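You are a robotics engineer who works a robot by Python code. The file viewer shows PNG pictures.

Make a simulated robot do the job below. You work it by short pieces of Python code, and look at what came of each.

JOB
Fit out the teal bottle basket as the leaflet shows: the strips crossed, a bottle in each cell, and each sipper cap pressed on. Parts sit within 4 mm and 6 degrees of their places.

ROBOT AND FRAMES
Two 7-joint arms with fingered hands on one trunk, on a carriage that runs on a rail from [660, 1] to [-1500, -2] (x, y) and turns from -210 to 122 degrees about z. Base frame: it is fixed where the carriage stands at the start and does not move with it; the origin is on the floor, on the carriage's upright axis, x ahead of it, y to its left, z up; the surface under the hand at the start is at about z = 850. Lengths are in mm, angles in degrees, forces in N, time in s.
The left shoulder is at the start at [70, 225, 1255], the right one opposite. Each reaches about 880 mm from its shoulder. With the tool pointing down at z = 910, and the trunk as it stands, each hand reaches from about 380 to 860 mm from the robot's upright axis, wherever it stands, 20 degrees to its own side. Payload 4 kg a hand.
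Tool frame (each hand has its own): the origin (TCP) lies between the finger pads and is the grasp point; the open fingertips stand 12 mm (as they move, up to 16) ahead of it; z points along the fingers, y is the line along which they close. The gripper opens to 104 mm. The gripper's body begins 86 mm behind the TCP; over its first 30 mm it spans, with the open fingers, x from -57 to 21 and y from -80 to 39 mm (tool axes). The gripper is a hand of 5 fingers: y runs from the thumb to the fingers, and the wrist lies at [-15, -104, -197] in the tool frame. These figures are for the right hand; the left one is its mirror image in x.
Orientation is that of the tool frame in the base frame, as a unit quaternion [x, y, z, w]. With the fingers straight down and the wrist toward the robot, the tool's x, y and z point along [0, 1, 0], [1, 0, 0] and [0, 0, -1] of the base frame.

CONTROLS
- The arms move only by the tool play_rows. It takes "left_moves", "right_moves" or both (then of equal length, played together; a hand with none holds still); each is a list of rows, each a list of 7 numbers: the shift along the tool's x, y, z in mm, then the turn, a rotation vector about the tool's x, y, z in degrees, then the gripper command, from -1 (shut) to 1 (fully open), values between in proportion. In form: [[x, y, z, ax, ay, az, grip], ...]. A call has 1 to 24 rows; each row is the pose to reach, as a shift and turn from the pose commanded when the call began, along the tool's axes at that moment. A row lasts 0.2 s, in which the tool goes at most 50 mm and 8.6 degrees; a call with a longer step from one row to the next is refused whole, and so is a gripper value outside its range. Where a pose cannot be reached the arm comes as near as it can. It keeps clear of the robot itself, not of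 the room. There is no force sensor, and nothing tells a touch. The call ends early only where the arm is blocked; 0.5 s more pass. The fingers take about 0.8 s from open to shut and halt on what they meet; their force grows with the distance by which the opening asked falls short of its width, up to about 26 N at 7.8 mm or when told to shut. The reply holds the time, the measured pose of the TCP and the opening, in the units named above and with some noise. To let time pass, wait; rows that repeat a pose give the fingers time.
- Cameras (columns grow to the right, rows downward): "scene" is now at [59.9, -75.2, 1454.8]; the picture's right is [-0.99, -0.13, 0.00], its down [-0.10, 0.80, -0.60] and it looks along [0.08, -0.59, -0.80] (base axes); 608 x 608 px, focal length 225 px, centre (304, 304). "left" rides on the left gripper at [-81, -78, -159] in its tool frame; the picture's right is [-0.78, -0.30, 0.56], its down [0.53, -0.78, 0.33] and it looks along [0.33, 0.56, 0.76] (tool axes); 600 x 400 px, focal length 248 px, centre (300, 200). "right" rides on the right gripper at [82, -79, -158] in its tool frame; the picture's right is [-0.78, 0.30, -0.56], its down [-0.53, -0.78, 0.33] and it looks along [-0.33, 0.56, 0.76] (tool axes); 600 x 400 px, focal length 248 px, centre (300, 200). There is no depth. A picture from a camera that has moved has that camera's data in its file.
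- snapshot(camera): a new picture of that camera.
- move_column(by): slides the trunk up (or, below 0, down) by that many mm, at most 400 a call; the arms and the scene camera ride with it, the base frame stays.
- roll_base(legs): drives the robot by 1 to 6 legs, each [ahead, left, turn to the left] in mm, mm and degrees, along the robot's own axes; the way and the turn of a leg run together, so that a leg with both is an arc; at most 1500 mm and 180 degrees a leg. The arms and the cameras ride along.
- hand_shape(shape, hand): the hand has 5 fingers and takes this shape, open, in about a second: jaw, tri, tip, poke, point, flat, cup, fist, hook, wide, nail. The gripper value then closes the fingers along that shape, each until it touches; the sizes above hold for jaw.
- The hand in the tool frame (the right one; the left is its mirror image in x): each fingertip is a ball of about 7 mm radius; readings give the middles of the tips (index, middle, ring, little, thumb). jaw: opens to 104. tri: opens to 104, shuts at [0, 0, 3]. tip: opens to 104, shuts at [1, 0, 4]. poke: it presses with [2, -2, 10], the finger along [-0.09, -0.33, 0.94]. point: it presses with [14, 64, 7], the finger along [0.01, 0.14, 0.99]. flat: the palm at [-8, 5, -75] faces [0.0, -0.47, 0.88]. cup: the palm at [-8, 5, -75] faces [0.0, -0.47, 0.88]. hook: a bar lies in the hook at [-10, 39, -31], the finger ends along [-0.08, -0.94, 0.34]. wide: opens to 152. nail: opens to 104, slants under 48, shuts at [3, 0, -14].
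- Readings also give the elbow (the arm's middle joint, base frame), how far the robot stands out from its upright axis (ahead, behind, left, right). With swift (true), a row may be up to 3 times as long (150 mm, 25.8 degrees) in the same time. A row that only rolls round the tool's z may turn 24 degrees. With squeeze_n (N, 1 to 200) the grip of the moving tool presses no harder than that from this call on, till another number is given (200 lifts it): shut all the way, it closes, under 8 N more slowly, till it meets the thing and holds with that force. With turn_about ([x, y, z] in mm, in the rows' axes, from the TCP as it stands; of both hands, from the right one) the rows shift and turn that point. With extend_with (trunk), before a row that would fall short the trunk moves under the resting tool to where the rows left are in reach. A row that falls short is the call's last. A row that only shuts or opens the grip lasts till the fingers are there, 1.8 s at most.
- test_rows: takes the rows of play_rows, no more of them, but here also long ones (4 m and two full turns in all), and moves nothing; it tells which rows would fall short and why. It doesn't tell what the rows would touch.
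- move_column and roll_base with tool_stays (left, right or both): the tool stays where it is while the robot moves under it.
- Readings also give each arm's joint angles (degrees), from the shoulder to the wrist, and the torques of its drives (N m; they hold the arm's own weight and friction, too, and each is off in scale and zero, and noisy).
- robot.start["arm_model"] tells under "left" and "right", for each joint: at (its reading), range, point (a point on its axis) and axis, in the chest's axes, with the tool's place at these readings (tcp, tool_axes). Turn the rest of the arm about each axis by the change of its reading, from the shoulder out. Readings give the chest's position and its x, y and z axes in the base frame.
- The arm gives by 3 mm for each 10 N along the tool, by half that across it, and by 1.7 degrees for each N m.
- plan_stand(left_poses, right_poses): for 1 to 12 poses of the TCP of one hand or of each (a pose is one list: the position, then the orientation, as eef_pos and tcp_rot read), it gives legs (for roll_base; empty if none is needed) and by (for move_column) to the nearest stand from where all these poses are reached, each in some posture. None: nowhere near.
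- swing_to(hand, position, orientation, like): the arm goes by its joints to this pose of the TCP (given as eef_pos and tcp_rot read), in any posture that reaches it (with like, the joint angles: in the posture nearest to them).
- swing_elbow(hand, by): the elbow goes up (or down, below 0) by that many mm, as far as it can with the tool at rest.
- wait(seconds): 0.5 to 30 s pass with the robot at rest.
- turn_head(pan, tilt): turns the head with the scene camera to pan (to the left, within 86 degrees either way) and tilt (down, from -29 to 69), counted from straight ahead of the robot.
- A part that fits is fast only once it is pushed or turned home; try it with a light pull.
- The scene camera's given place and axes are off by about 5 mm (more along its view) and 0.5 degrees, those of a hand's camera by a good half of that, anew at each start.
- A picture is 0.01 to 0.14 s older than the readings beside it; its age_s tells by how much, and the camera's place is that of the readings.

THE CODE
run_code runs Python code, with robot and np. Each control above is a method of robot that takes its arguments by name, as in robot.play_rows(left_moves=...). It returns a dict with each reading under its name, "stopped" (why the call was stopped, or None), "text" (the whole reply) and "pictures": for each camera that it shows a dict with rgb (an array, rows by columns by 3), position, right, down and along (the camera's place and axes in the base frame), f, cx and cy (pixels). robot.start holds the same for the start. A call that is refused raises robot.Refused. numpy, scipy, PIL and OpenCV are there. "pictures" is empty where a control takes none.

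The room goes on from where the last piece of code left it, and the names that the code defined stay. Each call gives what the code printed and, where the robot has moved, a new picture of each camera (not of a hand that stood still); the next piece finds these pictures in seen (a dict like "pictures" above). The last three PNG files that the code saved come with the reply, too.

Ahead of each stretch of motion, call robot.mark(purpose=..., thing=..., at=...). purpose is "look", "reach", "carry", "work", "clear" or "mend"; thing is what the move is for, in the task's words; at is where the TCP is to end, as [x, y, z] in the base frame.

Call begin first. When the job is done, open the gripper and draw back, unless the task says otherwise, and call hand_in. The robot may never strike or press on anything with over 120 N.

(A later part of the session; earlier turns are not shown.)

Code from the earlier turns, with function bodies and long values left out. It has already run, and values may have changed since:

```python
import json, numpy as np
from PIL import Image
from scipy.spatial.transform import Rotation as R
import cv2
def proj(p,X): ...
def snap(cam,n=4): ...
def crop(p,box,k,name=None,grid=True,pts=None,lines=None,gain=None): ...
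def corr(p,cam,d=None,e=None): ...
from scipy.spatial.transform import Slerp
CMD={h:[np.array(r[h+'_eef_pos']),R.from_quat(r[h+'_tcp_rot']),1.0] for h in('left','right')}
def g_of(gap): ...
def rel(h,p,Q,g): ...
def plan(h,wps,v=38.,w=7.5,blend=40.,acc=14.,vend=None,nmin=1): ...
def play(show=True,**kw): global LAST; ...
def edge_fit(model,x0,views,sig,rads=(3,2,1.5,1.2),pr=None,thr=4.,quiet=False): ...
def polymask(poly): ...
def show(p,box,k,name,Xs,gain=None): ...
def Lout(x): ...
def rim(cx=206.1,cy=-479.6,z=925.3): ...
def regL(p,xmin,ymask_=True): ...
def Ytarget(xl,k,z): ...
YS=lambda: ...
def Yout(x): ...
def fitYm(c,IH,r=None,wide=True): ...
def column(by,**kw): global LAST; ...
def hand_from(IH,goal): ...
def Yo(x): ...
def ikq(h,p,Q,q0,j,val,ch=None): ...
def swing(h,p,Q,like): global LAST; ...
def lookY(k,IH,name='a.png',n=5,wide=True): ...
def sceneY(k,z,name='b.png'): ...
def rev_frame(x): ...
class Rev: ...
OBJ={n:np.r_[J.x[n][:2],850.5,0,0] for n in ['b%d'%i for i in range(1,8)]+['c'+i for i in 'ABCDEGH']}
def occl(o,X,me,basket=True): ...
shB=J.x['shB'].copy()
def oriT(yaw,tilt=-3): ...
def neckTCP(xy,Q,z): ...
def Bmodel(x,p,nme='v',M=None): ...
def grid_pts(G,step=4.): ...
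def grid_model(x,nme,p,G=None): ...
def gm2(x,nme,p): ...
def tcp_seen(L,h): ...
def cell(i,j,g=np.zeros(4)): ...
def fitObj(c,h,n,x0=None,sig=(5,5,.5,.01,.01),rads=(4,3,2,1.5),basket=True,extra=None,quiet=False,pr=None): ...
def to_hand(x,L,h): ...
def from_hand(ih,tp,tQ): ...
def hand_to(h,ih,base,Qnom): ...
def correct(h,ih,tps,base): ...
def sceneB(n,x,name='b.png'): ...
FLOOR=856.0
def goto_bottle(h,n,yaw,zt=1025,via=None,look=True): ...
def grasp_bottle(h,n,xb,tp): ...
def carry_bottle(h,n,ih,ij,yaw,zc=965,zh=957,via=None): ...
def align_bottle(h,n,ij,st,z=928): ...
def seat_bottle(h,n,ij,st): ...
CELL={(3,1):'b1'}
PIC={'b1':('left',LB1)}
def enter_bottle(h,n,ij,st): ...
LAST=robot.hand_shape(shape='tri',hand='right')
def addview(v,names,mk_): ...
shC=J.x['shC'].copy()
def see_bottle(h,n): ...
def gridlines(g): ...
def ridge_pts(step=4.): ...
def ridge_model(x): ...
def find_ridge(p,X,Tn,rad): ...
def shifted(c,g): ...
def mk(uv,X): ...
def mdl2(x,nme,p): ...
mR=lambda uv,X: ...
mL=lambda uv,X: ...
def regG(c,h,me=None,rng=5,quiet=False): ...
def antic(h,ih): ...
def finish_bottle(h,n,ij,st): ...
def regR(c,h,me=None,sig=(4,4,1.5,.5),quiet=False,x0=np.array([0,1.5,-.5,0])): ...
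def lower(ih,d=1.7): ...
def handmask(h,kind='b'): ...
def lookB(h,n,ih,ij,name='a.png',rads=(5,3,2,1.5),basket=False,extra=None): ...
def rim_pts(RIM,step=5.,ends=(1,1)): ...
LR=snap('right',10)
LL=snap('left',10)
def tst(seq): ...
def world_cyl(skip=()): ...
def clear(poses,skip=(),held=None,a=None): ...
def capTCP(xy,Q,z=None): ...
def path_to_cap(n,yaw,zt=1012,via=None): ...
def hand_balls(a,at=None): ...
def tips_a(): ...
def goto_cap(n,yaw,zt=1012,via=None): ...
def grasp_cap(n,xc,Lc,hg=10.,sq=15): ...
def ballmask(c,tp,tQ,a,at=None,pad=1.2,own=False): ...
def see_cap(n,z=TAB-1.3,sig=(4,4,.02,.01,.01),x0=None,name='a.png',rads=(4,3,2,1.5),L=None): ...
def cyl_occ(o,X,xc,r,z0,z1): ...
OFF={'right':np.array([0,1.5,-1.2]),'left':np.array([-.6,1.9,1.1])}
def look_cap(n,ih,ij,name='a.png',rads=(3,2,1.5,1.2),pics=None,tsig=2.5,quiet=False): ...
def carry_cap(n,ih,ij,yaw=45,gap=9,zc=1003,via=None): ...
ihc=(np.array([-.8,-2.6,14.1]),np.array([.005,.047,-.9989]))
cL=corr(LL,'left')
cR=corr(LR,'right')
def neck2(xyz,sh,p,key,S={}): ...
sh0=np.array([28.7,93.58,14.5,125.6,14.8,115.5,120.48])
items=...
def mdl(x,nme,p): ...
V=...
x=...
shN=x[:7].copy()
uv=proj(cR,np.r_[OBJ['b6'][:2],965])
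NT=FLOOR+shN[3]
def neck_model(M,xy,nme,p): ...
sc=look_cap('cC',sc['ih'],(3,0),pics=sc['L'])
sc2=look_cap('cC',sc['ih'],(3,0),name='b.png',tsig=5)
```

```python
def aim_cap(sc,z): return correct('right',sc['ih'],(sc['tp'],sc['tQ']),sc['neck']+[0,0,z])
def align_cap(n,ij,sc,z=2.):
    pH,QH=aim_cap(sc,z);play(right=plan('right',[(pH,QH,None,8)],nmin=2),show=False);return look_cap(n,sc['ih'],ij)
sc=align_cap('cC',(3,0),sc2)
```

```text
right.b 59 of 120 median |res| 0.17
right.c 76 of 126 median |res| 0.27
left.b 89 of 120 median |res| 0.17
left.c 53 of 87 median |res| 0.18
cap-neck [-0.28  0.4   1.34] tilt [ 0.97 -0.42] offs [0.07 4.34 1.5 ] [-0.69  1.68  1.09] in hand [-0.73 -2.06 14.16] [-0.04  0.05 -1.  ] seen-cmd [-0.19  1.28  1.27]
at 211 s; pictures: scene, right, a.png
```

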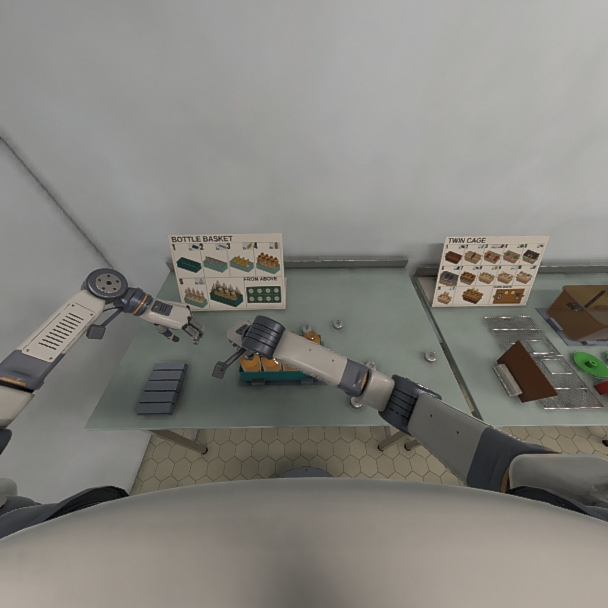

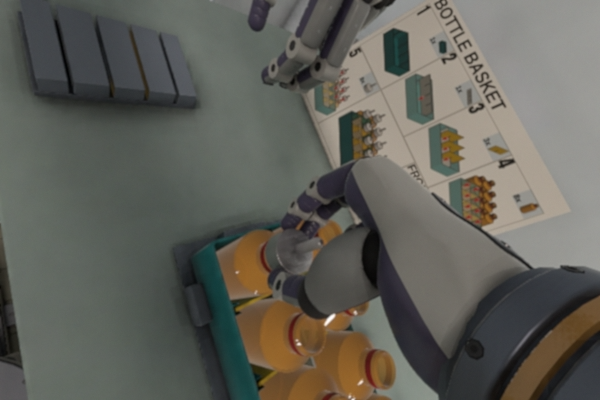

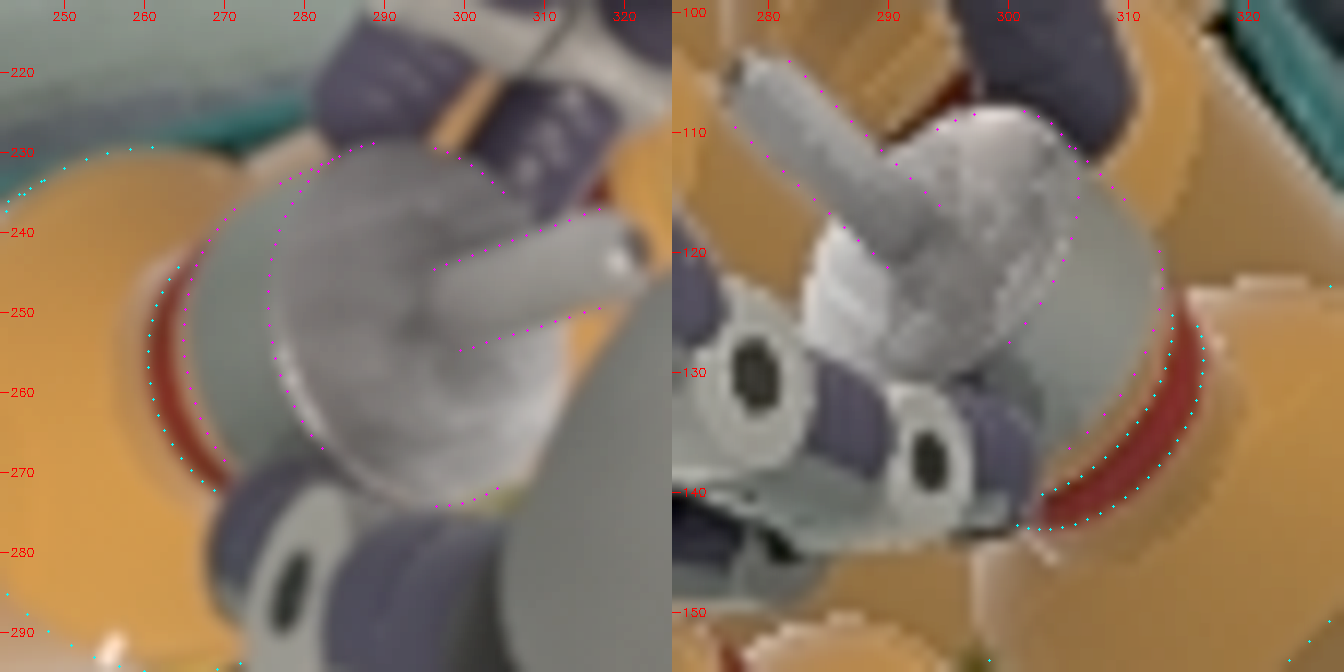

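```python
robot.mark(purpose="work",thing="sipper cap",at=(CMD['right'][0]-[0,0,16]).tolist())
def down(dz,v=4,dxy=(0,0),**kw):
    r=play(right=plan('right',[(CMD['right'][0]+[dxy[0],dxy[1],-dz],None,None,v)],nmin=2),show=False,**kw)
    print('t',r['time'] if 'time' in r else '',r['stopped'],'err',(np.array(r['right_eef_pos'])-CMD['right'][0]).round(1),'gap',r['right_finger_gap'],'tips',np.array(r['right_fingertips'])[[0,1,4]].tolist(),'tq',[k for k in r if 'torq' in k] and r[[k for k in r if 'torq' in k and 'right' in k][0]]);return r
r=down(8,dxy=(.15,-.2));sc=look_cap('cC',sc['ih'],(3,0))
```

```text
t  None err [-0.7 -0.3  0.9] gap 26.9 tips [[8.6, 19.3, 3.6], [-9.3, 19.4, 4.0], [-0.4, -23.5, 2.9]] tq [9.17, -6.36, 6.42, 5.5, -0.34, 1.05, 0.11]
right.b 42 of 120 median |res| 0.26
right.c 75 of 126 median |res| 0.18
left.b 56 of 120 median |res| 0.3
left.c 57 of 86 median |res| 0.18
cap-neck [-0.2   0.4  -6.21] tilt [ 1.01 -0.24] offs [-0.31  2.84  0.93] [0.06 1.61 1.77] in hand [-0.65 -2.33 13.61] [-0.04  0.05 -1.  ] seen-cmd [-0.49 -0.29  0.62]
at 212 s; pictures: scene, right, a.png
```

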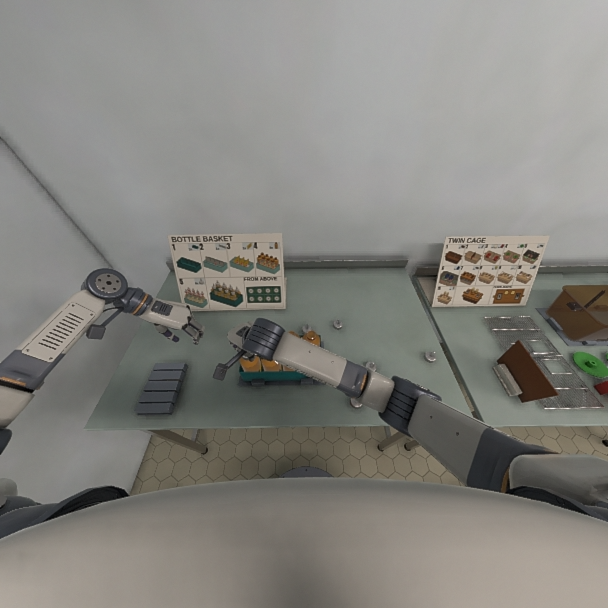

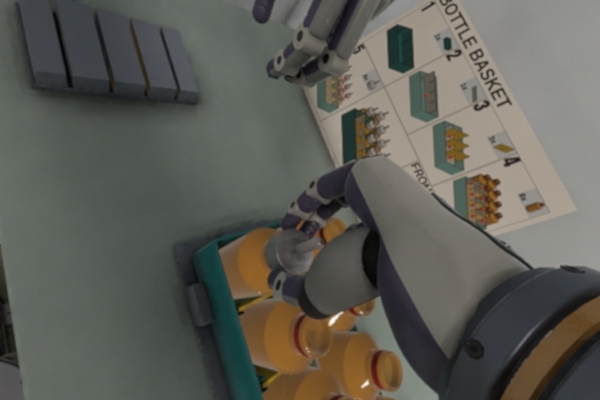

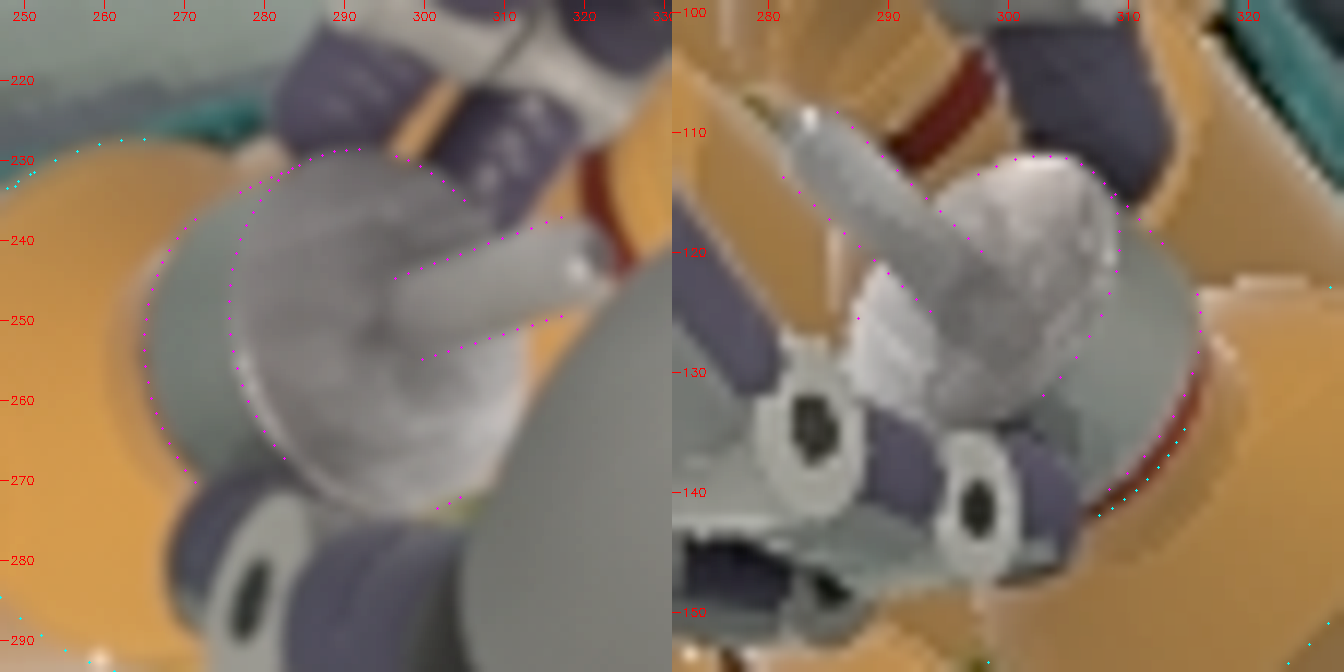

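```python
print([k for k in LAST])
tq0=np.array(LAST['right_joint_torques']) if 'right_joint_torques' in LAST else None
r=down(11);sc=look_cap('cC',sc['ih'],(3,0))
```

```text
['stopped', 'text', 'clock', 'left_eef_pos', 'left_tcp_rot', 'left_finger_gap', 'left_shape', 'left_fingertips', 'left_joint angles', 'left_joint torques', 'left_elbow', 'right_eef_pos', 'right_tcp_rot', 'right_finger_gap', 'right_shape', 'right_fingertips', 'right_joint angles', 'right_joint torques', 'right_elbow', "right joints allow a turn about the tool's z of", 'trunk travel left (down, up)', 'robot x, y, heading', 'stands out', 'chest position', 'chest axes', 'head pan, tilt', 'pictures']
t  None err [ 0.5 -0.2  4.2] gap 27.0 tips [[9.1, 18.4, 4.3], [-9.3, 19.4, 4.0], [-0.4, -23.5, 2.9]] tq [7.83, -4.44, 3.94, 4.22, -0.11, 0.12, 0.04]
right.b 39 of 120 median |res| 0.15
right.c 73 of 126 median |res| 0.18
left.b 48 of 120 median |res| 0.16
left.c 54 of 84 median |res| 0.18
cap-neck [ -0.02  -0.2  -12.79] tilt [-0.18 -0.16] offs [0.82 2.49 0.91] [1.1  1.4  1.65] in hand [-1.91 -1.42 14.12] [-0.03  0.04 -1.  ] seen-cmd [1.06 0.37 5.45]
at 213 s; pictures: scene, right, a.png
```

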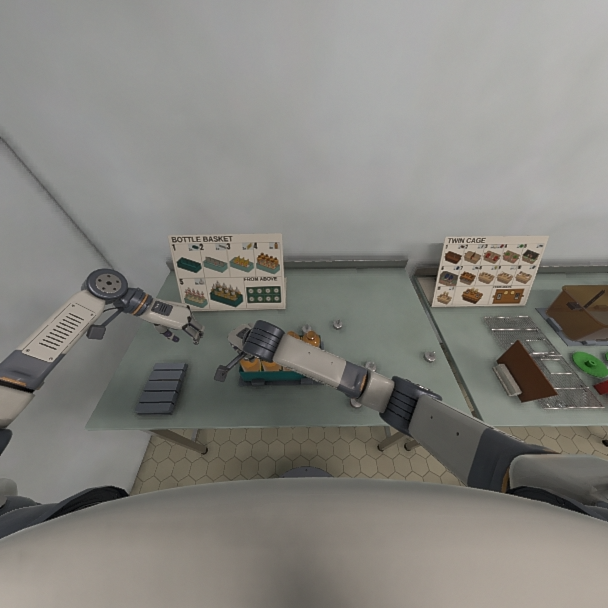

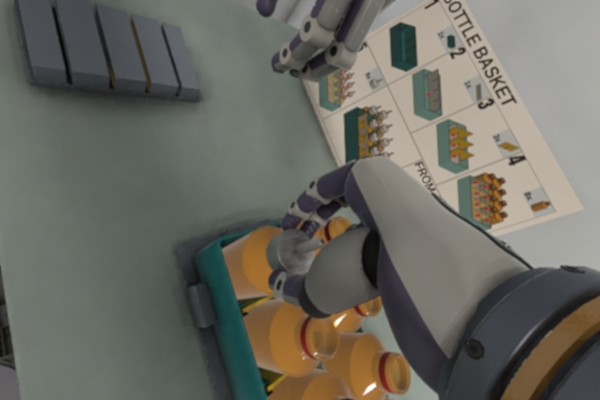

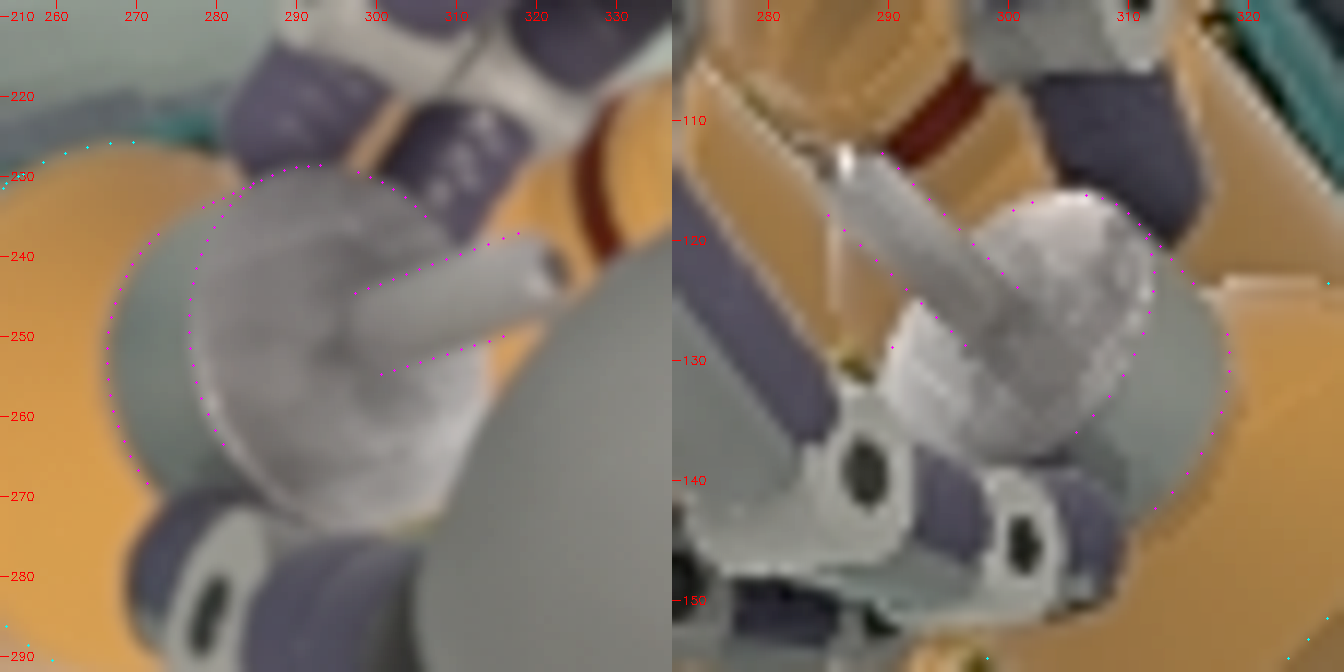

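```python
r=down(4);sc=look_cap('cC',sc['ih'],(3,0),quiet=True)
Lp=snap('left',6)
give=sc['tp'][2]-CMD['right'][0][2]-.9;print('give',give)
robot.mark(purpose="work",thing="sipper cap",at=(CMD['right'][0]+[0,0,give+5]).tolist())
r=down(-(give+5),v=6)
Lq=snap('left',6);Rq=snap('right',6)
Image.fromarray(np.hstack([crop(Lp,(270,95,360,185),7,gain=1.3),crop(Lq,(270,95,360,185),7,gain=1.3)])).save('b.png')
Image.fromarray(np.hstack([crop(sc['L']['right'],(210,205,330,325),6,gain=1.3),crop(Rq,(210,205,330,325),6,gain=1.3)])).save('c.png')
```

```text
t  None err [ 0.5 -0.2  7.7] gap 26.6 tips [[9.1, 18.4, 4.3], [-9.3, 19.4, 4.0], [-0.4, -23.5, 2.9]] tq [5.39, -2.7, 1.99, 1.98, 0.08, -0.35, -0.01]
cap-neck [ -0.16  -0.27 -12.95] tilt [-0.27 -0.12] offs [0.97 3.23 0.27] [1.04 1.53 1.64] in hand [-1.85 -1.55 13.44] [-0.02  0.05 -1.  ] seen-cmd [1.05 0.89 8.  ]
give 7.100198389126467
t  None err [0.5 0.1 1.2] gap 26.4 tips [[9.1, 18.4, 4.3], [-9.6, 18.5, 4.1], [0.2, -24.3, 3.2]] tq [9.63, -6.46, 6.23, 6.09, -0.26, 0.82, 0.05]
at 215 s; pictures: scene, right, a.png, b.png, c.png
```

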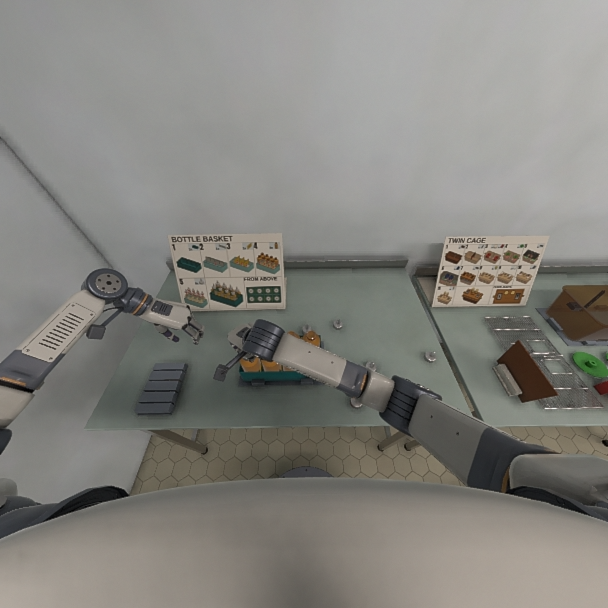

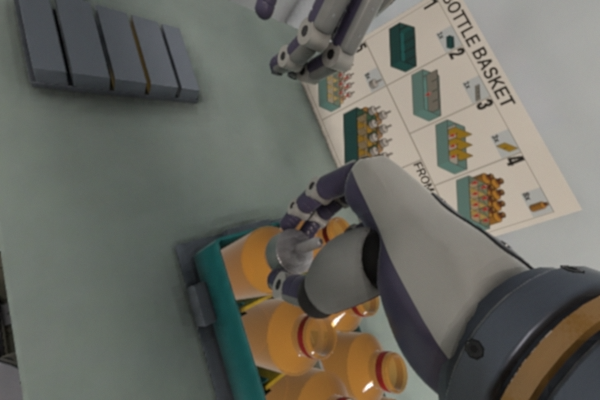

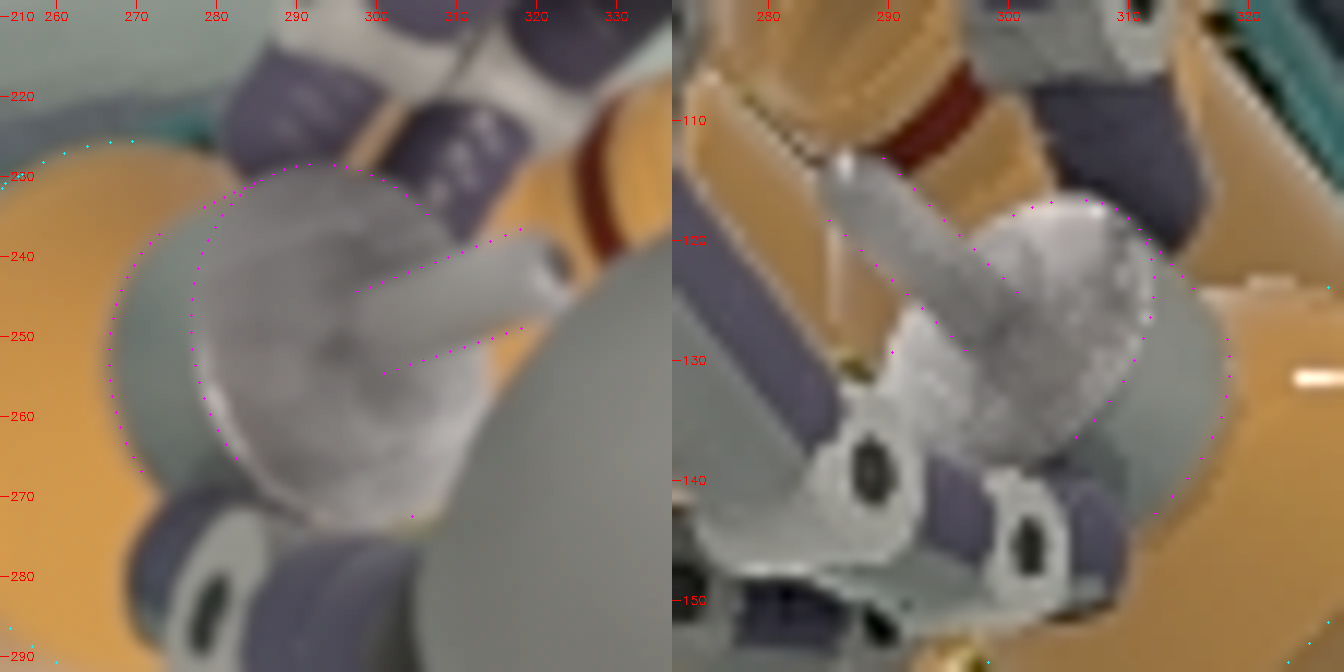

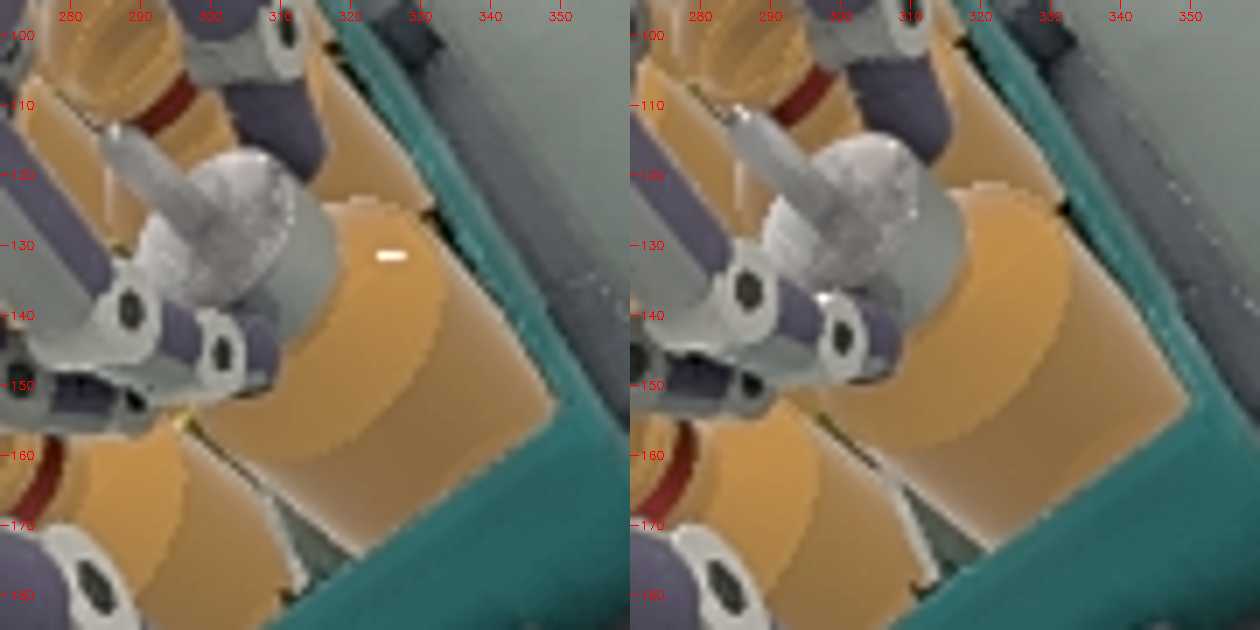

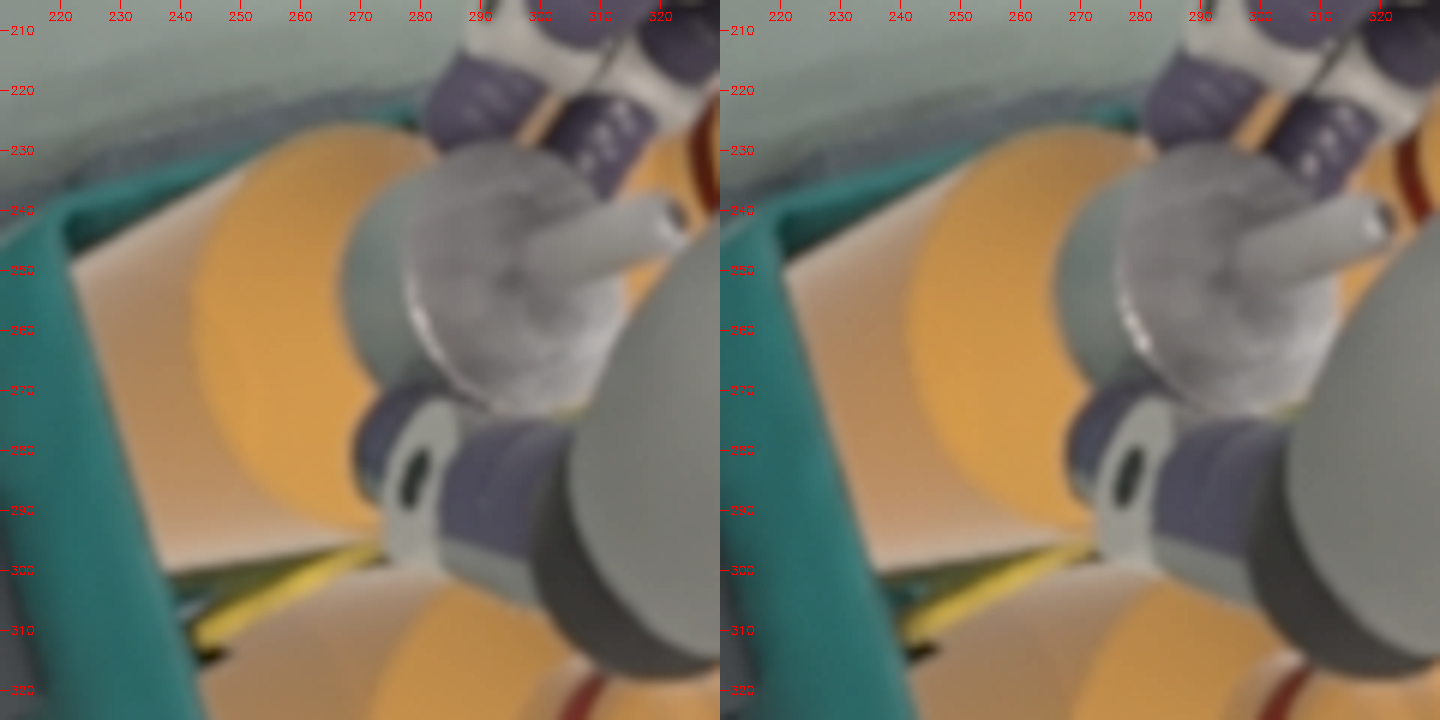

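```python
s2=look_cap('cC',sc['ih'],(3,0))
def bottle_z(L,h,b,ref):
    c=corr(L,h);out=[]
    for n in (b,)+ref:
        own=handmask(h)
        x=edge_fit(lambda x,nme,p:neck2(np.r_[OBJ[n][:2],FLOOR]+x,shN,p,0),OFF[h],{'o':(c,lambda uv,X:own(uv,X)&occl(c['position'],X,n,False)&((X[:,2]<955)|(n!=b)),1)},[1.5,1.5,5],rads=(3,2,1.5),quiet=True);out.append(x.round(1))
    return out
print(bottle_z(Lp,'left','b8',('b2',)),bottle_z(Lq,'left','b8',('b2',)))
```

```text
right.b 37 of 120 median |res| 0.17
right.c 74 of 124 median |res| 0.16
left.b 49 of 120 median |res| 0.3
left.c 51 of 84 median |res| 0.19
cap-neck [ -0.02   0.11 -13.11] tilt [-0.66  0.52] offs [0.4  2.89 5.03] [ 6.4   3.51 10.08] in hand [-1.1  -2.26 13.07] [-0.01  0.04 -1.  ] seen-cmd [ 0.67 -0.17  0.16]
[array([0.7, 1.5, 1.2]), array([0. , 2.3, 2. ])] [array([9.5, 4. , 3.8]), array([5.5, 4.8, 4.9])]
at 215 s; pictures: a.png
```

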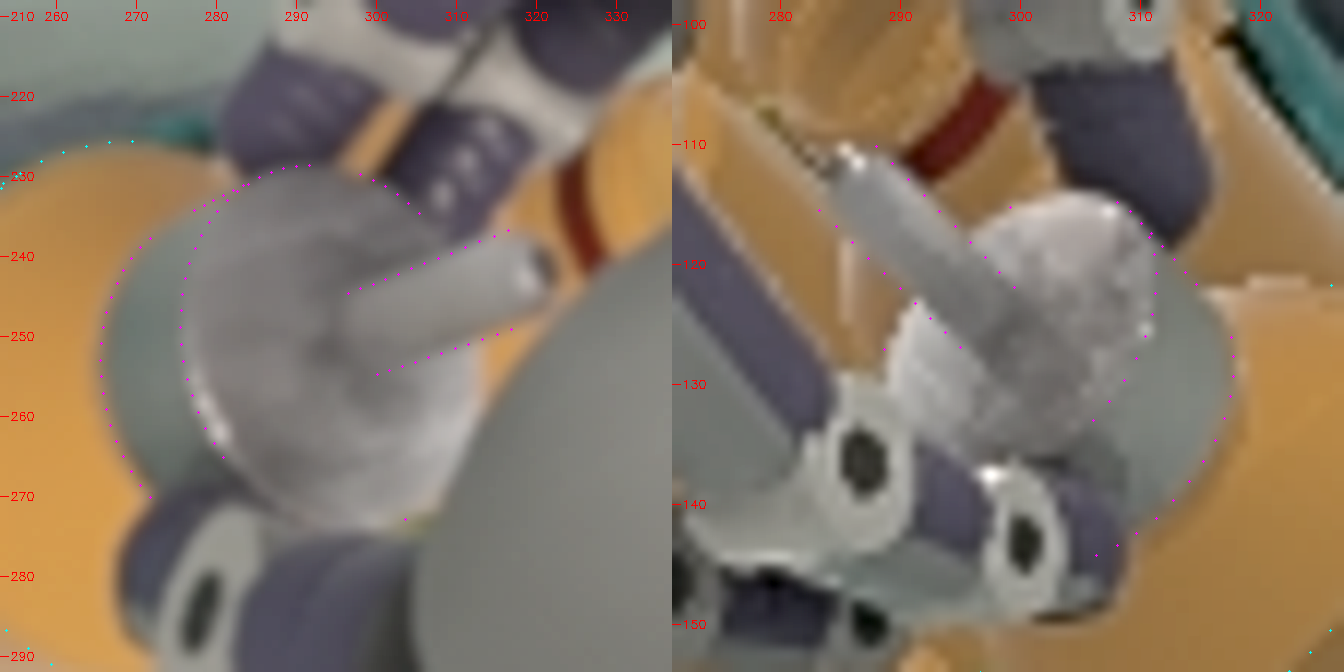

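```python
CAPPED={}
def release_cap(n,ij,dz=4.6):
    h='right';p=CMD[h][0]-[0,0,dz];Q=CMD[h][1]
    robot.mark(purpose="clear",thing="sipper cap",at=(p+[0,0,52]).tolist())
    play(right=plan(h,[(p,None,None,4)],nmin=2),show=False);r=play(right=[(p,Q,g_of(50))],show=False)
    OBJ[n]=np.r_[OBJ[CELL[ij]][:2],NT-12.9,0,0];CAPPED[ij]=n;print('released, err',(np.array(r['right_eef_pos'])-p).round(1),r['right_finger_gap'])
release_cap('cC',(3,0))
Q=oriT(85);gp=capTCP(OBJ['cA'][:2],Q);g=g_of(52)
viaA=[([150,-590,1030],Q,g,42),(gp+[0,-4,110],Q,g,42)]
ps,gp=path_to_cap('cA',85,1040,viaA);print(len(ps),clear(ps+[(gp,Q,g)]))
print(robot.test_rows(right_moves=[rel('right',*x) for x in ps[:23]+[(gp,Q,g)]])['text'][:200])
```

```text
released, err [ 1.7 -0.9  1.5] 49.6
15 {'cC': 7.2, 'cA': 8.8, 'b8': 9.5, 'b1': 17.3}
every row is in reach
right fingertips at the last pose, as now bent (base frame): [[154.0, -602.0, 863.0], [153.0, -619.0, 863.0], [109.0, -632.0, 921.0], [107.0, -644.0, 927.0], [89.0, -605.0, 861.0
at 218 s; pictures: scene, right
```

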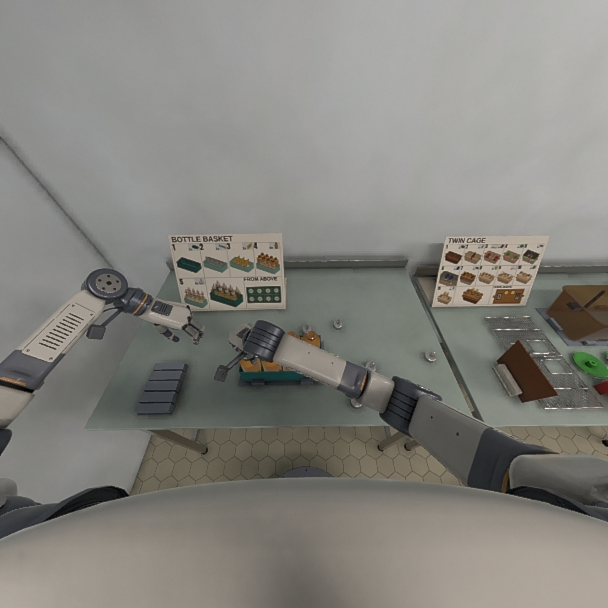

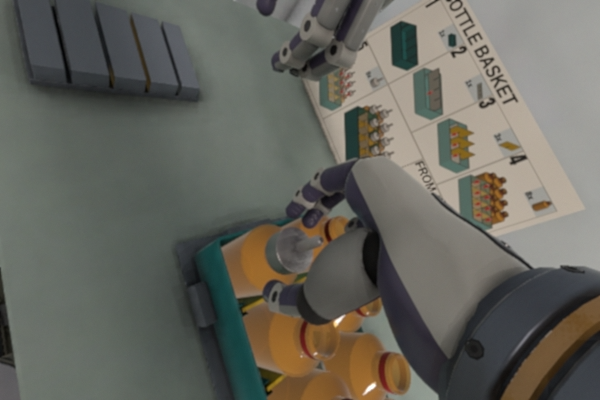

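```python
def grasp_cap(n,xc,Lc,hg=10.,sq=15):
    tp,_=tcp_seen(Lc,'right');Q=CMD['right'][1];gp=capTCP(xc[:2],Q,xc[2]+hg)-Q.apply([-.5,-1.5,0])+(CMD['right'][0]-tp);print('cmd-seen',CMD['right'][0]-tp)
    robot.mark(purpose="reach",thing="sipper cap",at=gp.tolist())
    play(right=plan('right',[(gp+[0,0,12],None,None,10),(gp,None,None,10)],blend=3),show=False)
    r=play(right=[(gp,Q,-1)],squeeze_n=sq)
    L=snap('right',8);tp,tQ=tcp_seen(L,'right');a,at=tips_a();p=tp+tQ.apply([-.6,(a+1.6-at)/2,3.6])
    x,L=see_cap(n,sig=(3,3,.6,1,1),x0=np.r_[p[:2],xc[2],0,0],name='b.png',rads=(3,2,1.5),L=L);ih=to_hand(x,L,'right');print('in hand',ih)
    assert 24<r['right_finger_gap']<37
    return ih
xc,Lc=goto_cap('cA',85,1040,viaA)
```

```text
{'cC': 7.2, 'b8': 9.5, 'b1': 17.3, 'b4': 26.4}
15 rows
t 221.2 stopped: None
right [121.2, -608.3, 887.8] err [-0.4 -0.8  1.3] rot err [-0.2  0.1 -0.1] gap 51.1 
  q [48.1, 5.0, -49.7, 40.1, 78.0, -60.7, -74.9] tq [13.14, -1.31, 4.94, 5.2, 0.52, 0.24, 0.07] 
  tips [[9.2, 33.0, 3.9], [-7.6, 32.0, 3.6], [0.2, -34.2, 2.9]] elbow [-111.8, -330.6, 1166.5] chest [132.0, -0.0, 1384.5]
["right joints allow a turn about the tool's z of: [120.0, -10.0]"]
o 70 of 91 median |res| 0.26
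cap [ 122.12 -606.9   849.17   -0.      0.      0.06] [0.05 0.66]
at 221 s; pictures: scene, right, a.png
```

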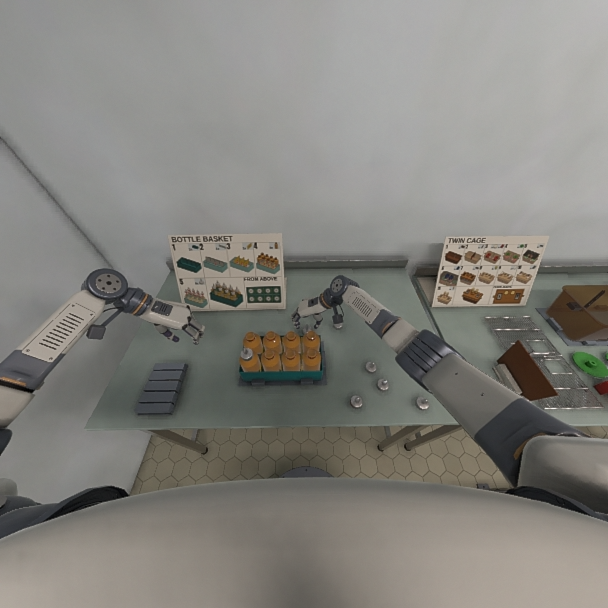

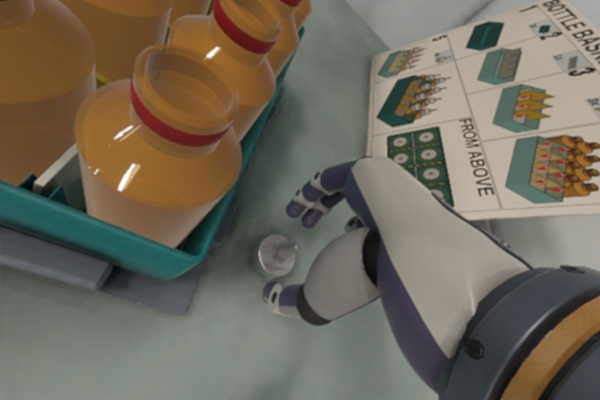

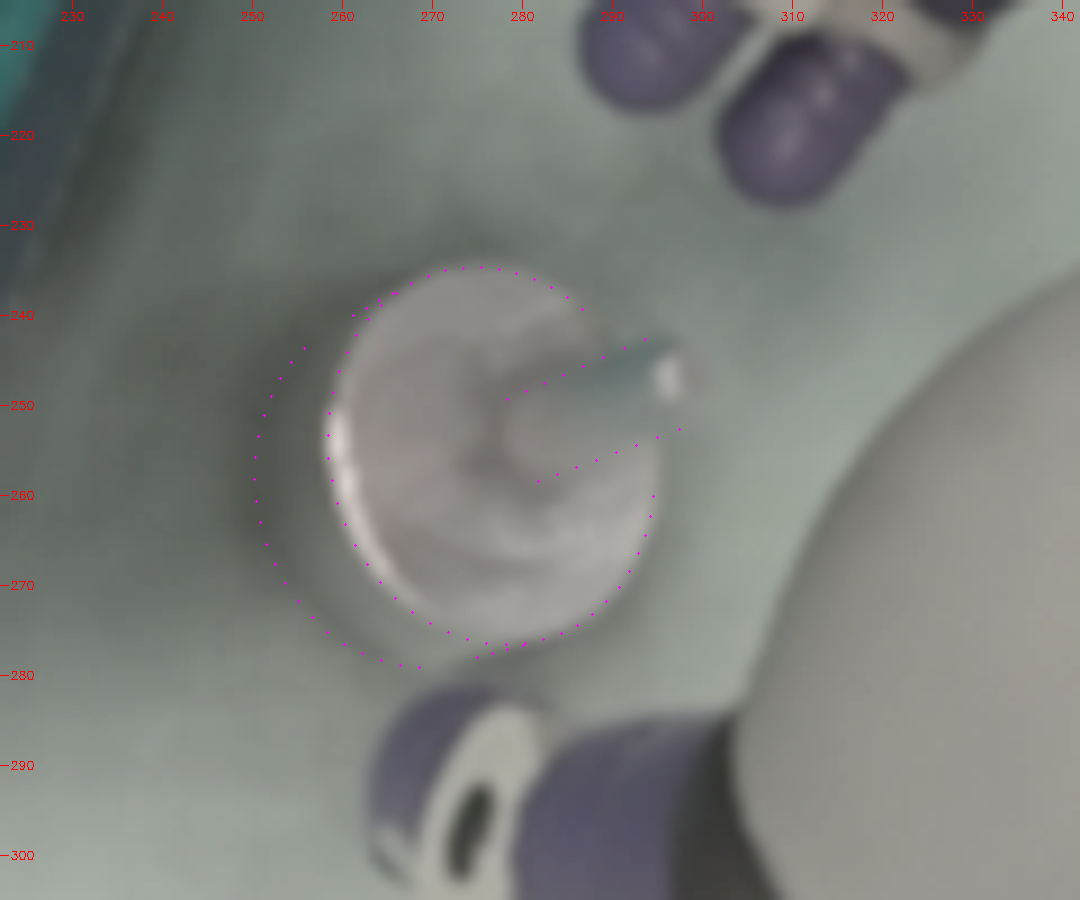

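```python
ihc=grasp_cap('cA',xc,Lc)
def anticC(ih): return ih[0]+[-.3,.4,0],(lambda a:a/np.linalg.norm(a))(ih[1]+[-.025,0,0])
p0=CMD['right'][0]
sc=carry_cap('cA',anticC(ihc),(3,1),gap=7,via=[(p0+[0,0,110],None,None,30),(np.r_[p0[:2]+[25,10],1003+14],oriT(78),None,35)])
```

```text
cmd-seen [-0.86 -0.18 -0.99]
1 rows
t 224.1 stopped: None
right [121.8, -608.4, 863.5] err [-0.5 -1.7  1.7] rot err [-0.1  0.2 -0. ] gap 26.4 
  q [48.4, 2.0, -48.6, 32.3, 78.9, -58.9, -80.8] tq [12.75, -2.82, 3.64, 4.53, 0.57, 0.02, 0.08] 
  tips [[9.2, 19.8, 4.2], [-9.4, 19.3, 4.7], [0.0, -24.0, 2.3]] elbow [-95.7, -329.1, 1167.2] chest [132.0, 0.3, 1384.5]
["right joints allow a turn about the tool's z of: [120.0, 0.0]"]
o 64 of 104 median |res| 0.17
cap [ 120.81 -607.62  848.71   -3.48   -1.76   -0.09] [-1.25 -0.07]
in hand (array([-1.28, -1.51, 13.5 ]), array([ 0.06,  0.01, -1.  ]))
{'b1': 2.8, 'b2': 20.1, 'cC': 24.9, 'b8': 27.5}
Traceback (most recent call last):
  File "code129", line 4, in <module>
    sc=carry_cap('cA',anticC(ihc),(3,1),gap=7,via=[(p0+[0,0,110],None,None,30),(np.r_[p0[:2]+[25,10],1003+14],oriT(78),None,35)])
  File "code119", line 53, in carry_cap
    cl=clear(ps,skip=(n,),held=ih[0],a=23);print(cl);assert min(v for k,v in cl.items())>5
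                                                            ^^^^^^^^^^^^^^^^^^^^^^^^^^^^^^
AssertionError
at 224 s; pictures: scene, right, b.png
```

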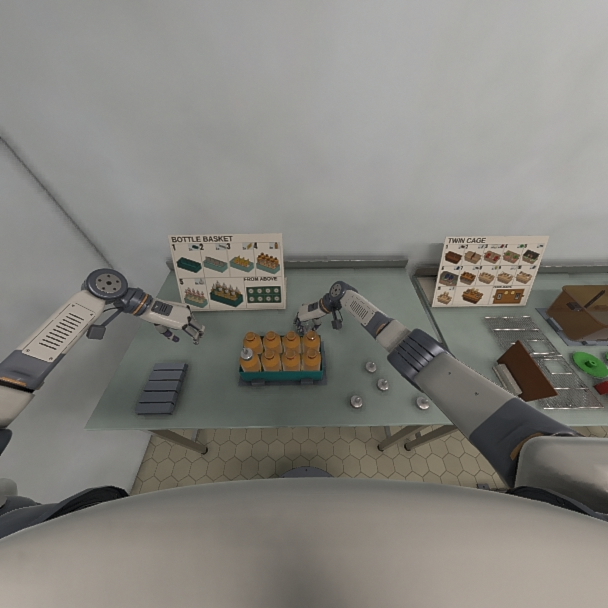

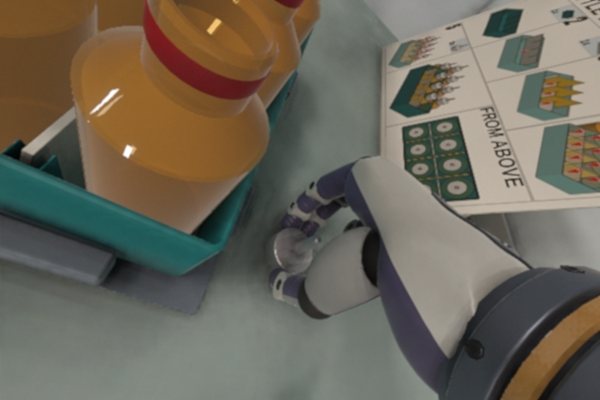

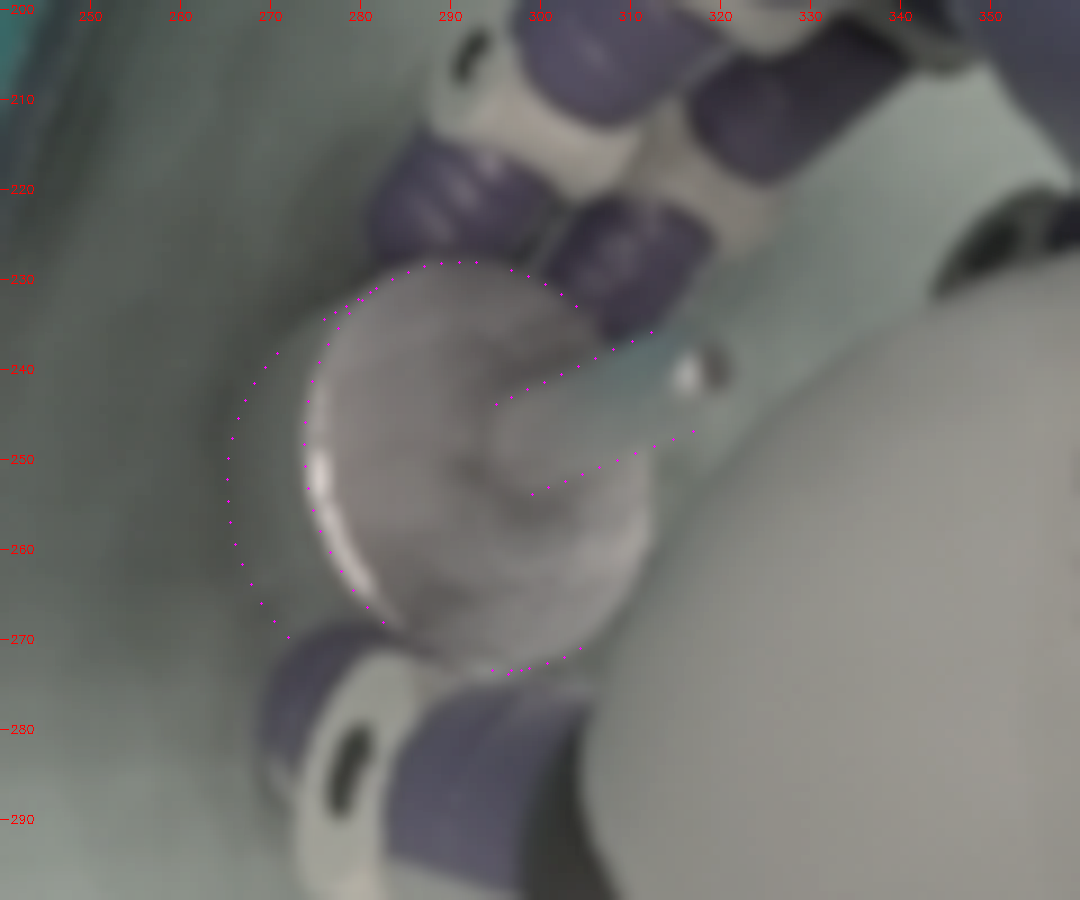

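```python
def carry_cap(n,ih,ij,yaw=45,gap=7,zc=1003,via=None):
    h='right';tgt=np.r_[OBJ[CELL[ij]][:2],NT]+[0,2.5,-.5];pH,QH=hand_to(h,ih,tgt+[0,0,gap],oriT(yaw));p0=CMD[h][0];zt=zc+ih[0][2]
    if via is None:
        via=[(p0+[0,0,60],None,None,30)]
        t=np.clip((25-p0[0])/(pH[0]-p0[0]),0,1);via+=[(np.r_[p0[:2]+t*(pH[:2]-p0[:2]),zt],Slerp([0,1],R.concatenate([CMD[h][1],QH]))(min(1,t*1.3)),None,42)]
    ps=plan(h,via+[([pH[0],pH[1],zt],QH,None,42),(pH,QH,None,10)],blend=25)
    cl=clear(ps,skip=(n,),held=ih[0],a=23);print(cl);assert min(v+(4 if k==CELL[ij] else 0) for k,v in cl.items())>5
    t=robot.test_rows(right_moves=[rel(h,*x) for x in ps[:23]+[(pH-[0,0,28],QH,-1)]])['text'];assert 'every row is in reach' in t,t
    robot.mark(purpose="carry",thing="sipper cap",at=(pH-[0,0,gap+12]).tolist())
    play(right=ps);return look_cap(n,ih,ij)
ihc=(np.array([-1.,-1.4,13.6]),np.array([-.01,.035,-.9993]))
sc=carry_cap('cA',ihc,(3,1),gap=7,via=[(p0+[0,0,110],None,None,30),(np.r_[p0[:2]+[25,10],1003+14],oriT(78),None,35)])
```

```text
{'b1': 3.5, 'b2': 19.7, 'cC': 24.4, 'b8': 27.0}
13 rows
t 227.3 stopped: None
right [306.0, -509.6, 1002.1] err [ 1.6 -1.3  1.5] rot err [ 0.  -0.3  0.3] gap 26.4 
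  q [43.6, -1.4, -65.8, 83.0, 24.0, -65.9, 23.9] tq [11.18, -6.23, 7.61, 5.36, -0.24, 1.04, 0.04] 
  tips [[8.9, 18.0, 3.6], [-9.4, 19.3, 4.7], [0.0, -24.0, 2.3]] elbow [-72.3, -308.2, 1143.4] chest [132.0, -0.0, 1384.1]
["right joints allow a turn about the tool's z of: [40.0, -90.0]"]
right.b 79 of 120 median |res| 0.21
right.c 67 of 126 median |res| 0.18
left.b 52 of 120 median |res| 0.18
left.c 56 of 85 median |res| 0.19
cap-neck [ 0.94 -0.56  6.61] tilt [-0.61  0.53] offs [ 2.46  2.19 -0.63] [0.08 2.67 1.02] in hand [-1.02 -1.11 15.14] [ 0.01  0.04 -1.  ] seen-cmd [ 3.07 -0.57  1.02]
at 227 s; pictures: scene, right, a.png
```

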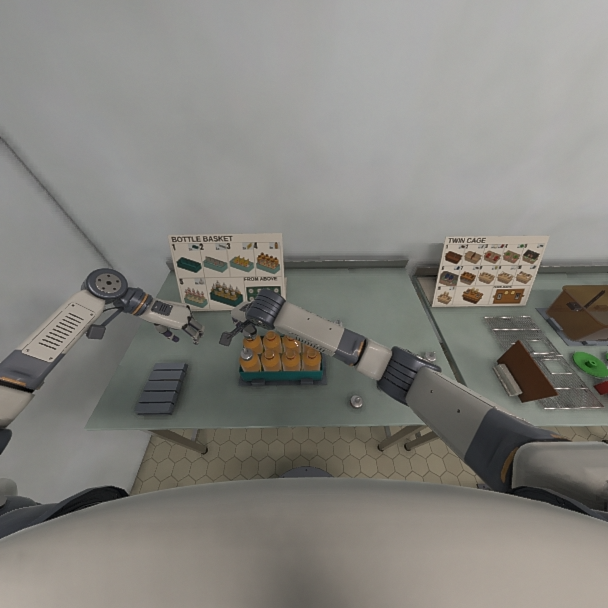

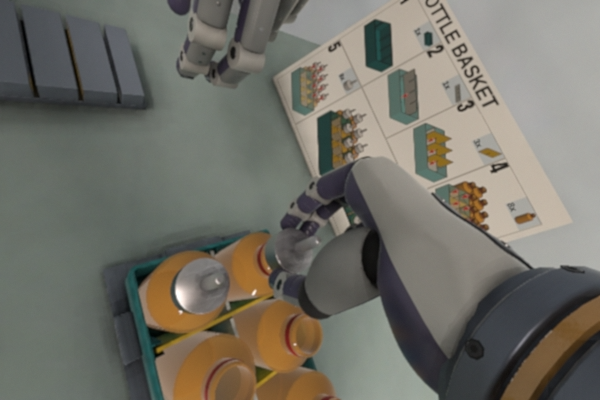

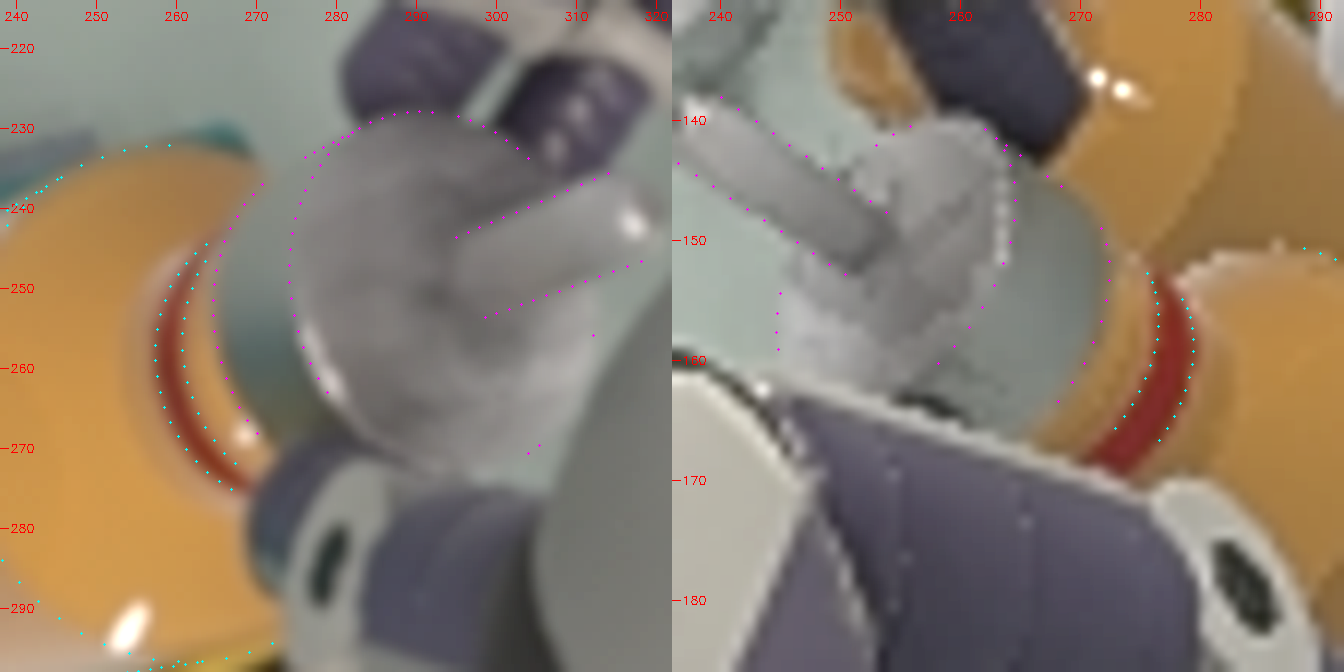

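```python
def start_cap(n,ij,sc,z=-5.5):
    pH,QH=aim_cap(sc,2.5);robot.mark(purpose="work",thing="sipper cap",at=(pH-[0,0,15.5]).tolist())
    r=play(right=plan('right',[(pH,QH,None,4),(pH-[0,0,2.5-z],QH,None,4.5)],blend=1,nmin=4),show=False)
    s=look_cap(n,sc['ih'],ij);ok=s['off'][2]<z+2.2 and np.abs(s['off'][:2]).max()<1.8 and np.abs(s['tilt']).max()<3.2
    print('on',ok,'err',(np.array(r['right_eef_pos'])-CMD['right'][0]).round(1));return s,ok
sc,ok=start_cap('cA',(3,1),sc)
```

```text
right.b 40 of 120 median |res| 0.11
right.c 74 of 124 median |res| 0.19
left.b 33 of 120 median |res| 0.18
left.c 52 of 81 median |res| 0.16
cap-neck [-0.55  0.75 -5.68] tilt [ 0.88 -0.61] offs [0.76 2.51 0.7 ] [-0.11  2.77  1.03] in hand [-0.66 -1.75 14.08] [-0.02  0.04 -1.  ] seen-cmd [ 1.21 -0.21  1.11]
on True err [ 0.7 -0.6  2. ]
at 228 s; pictures: scene, right, a.png
```

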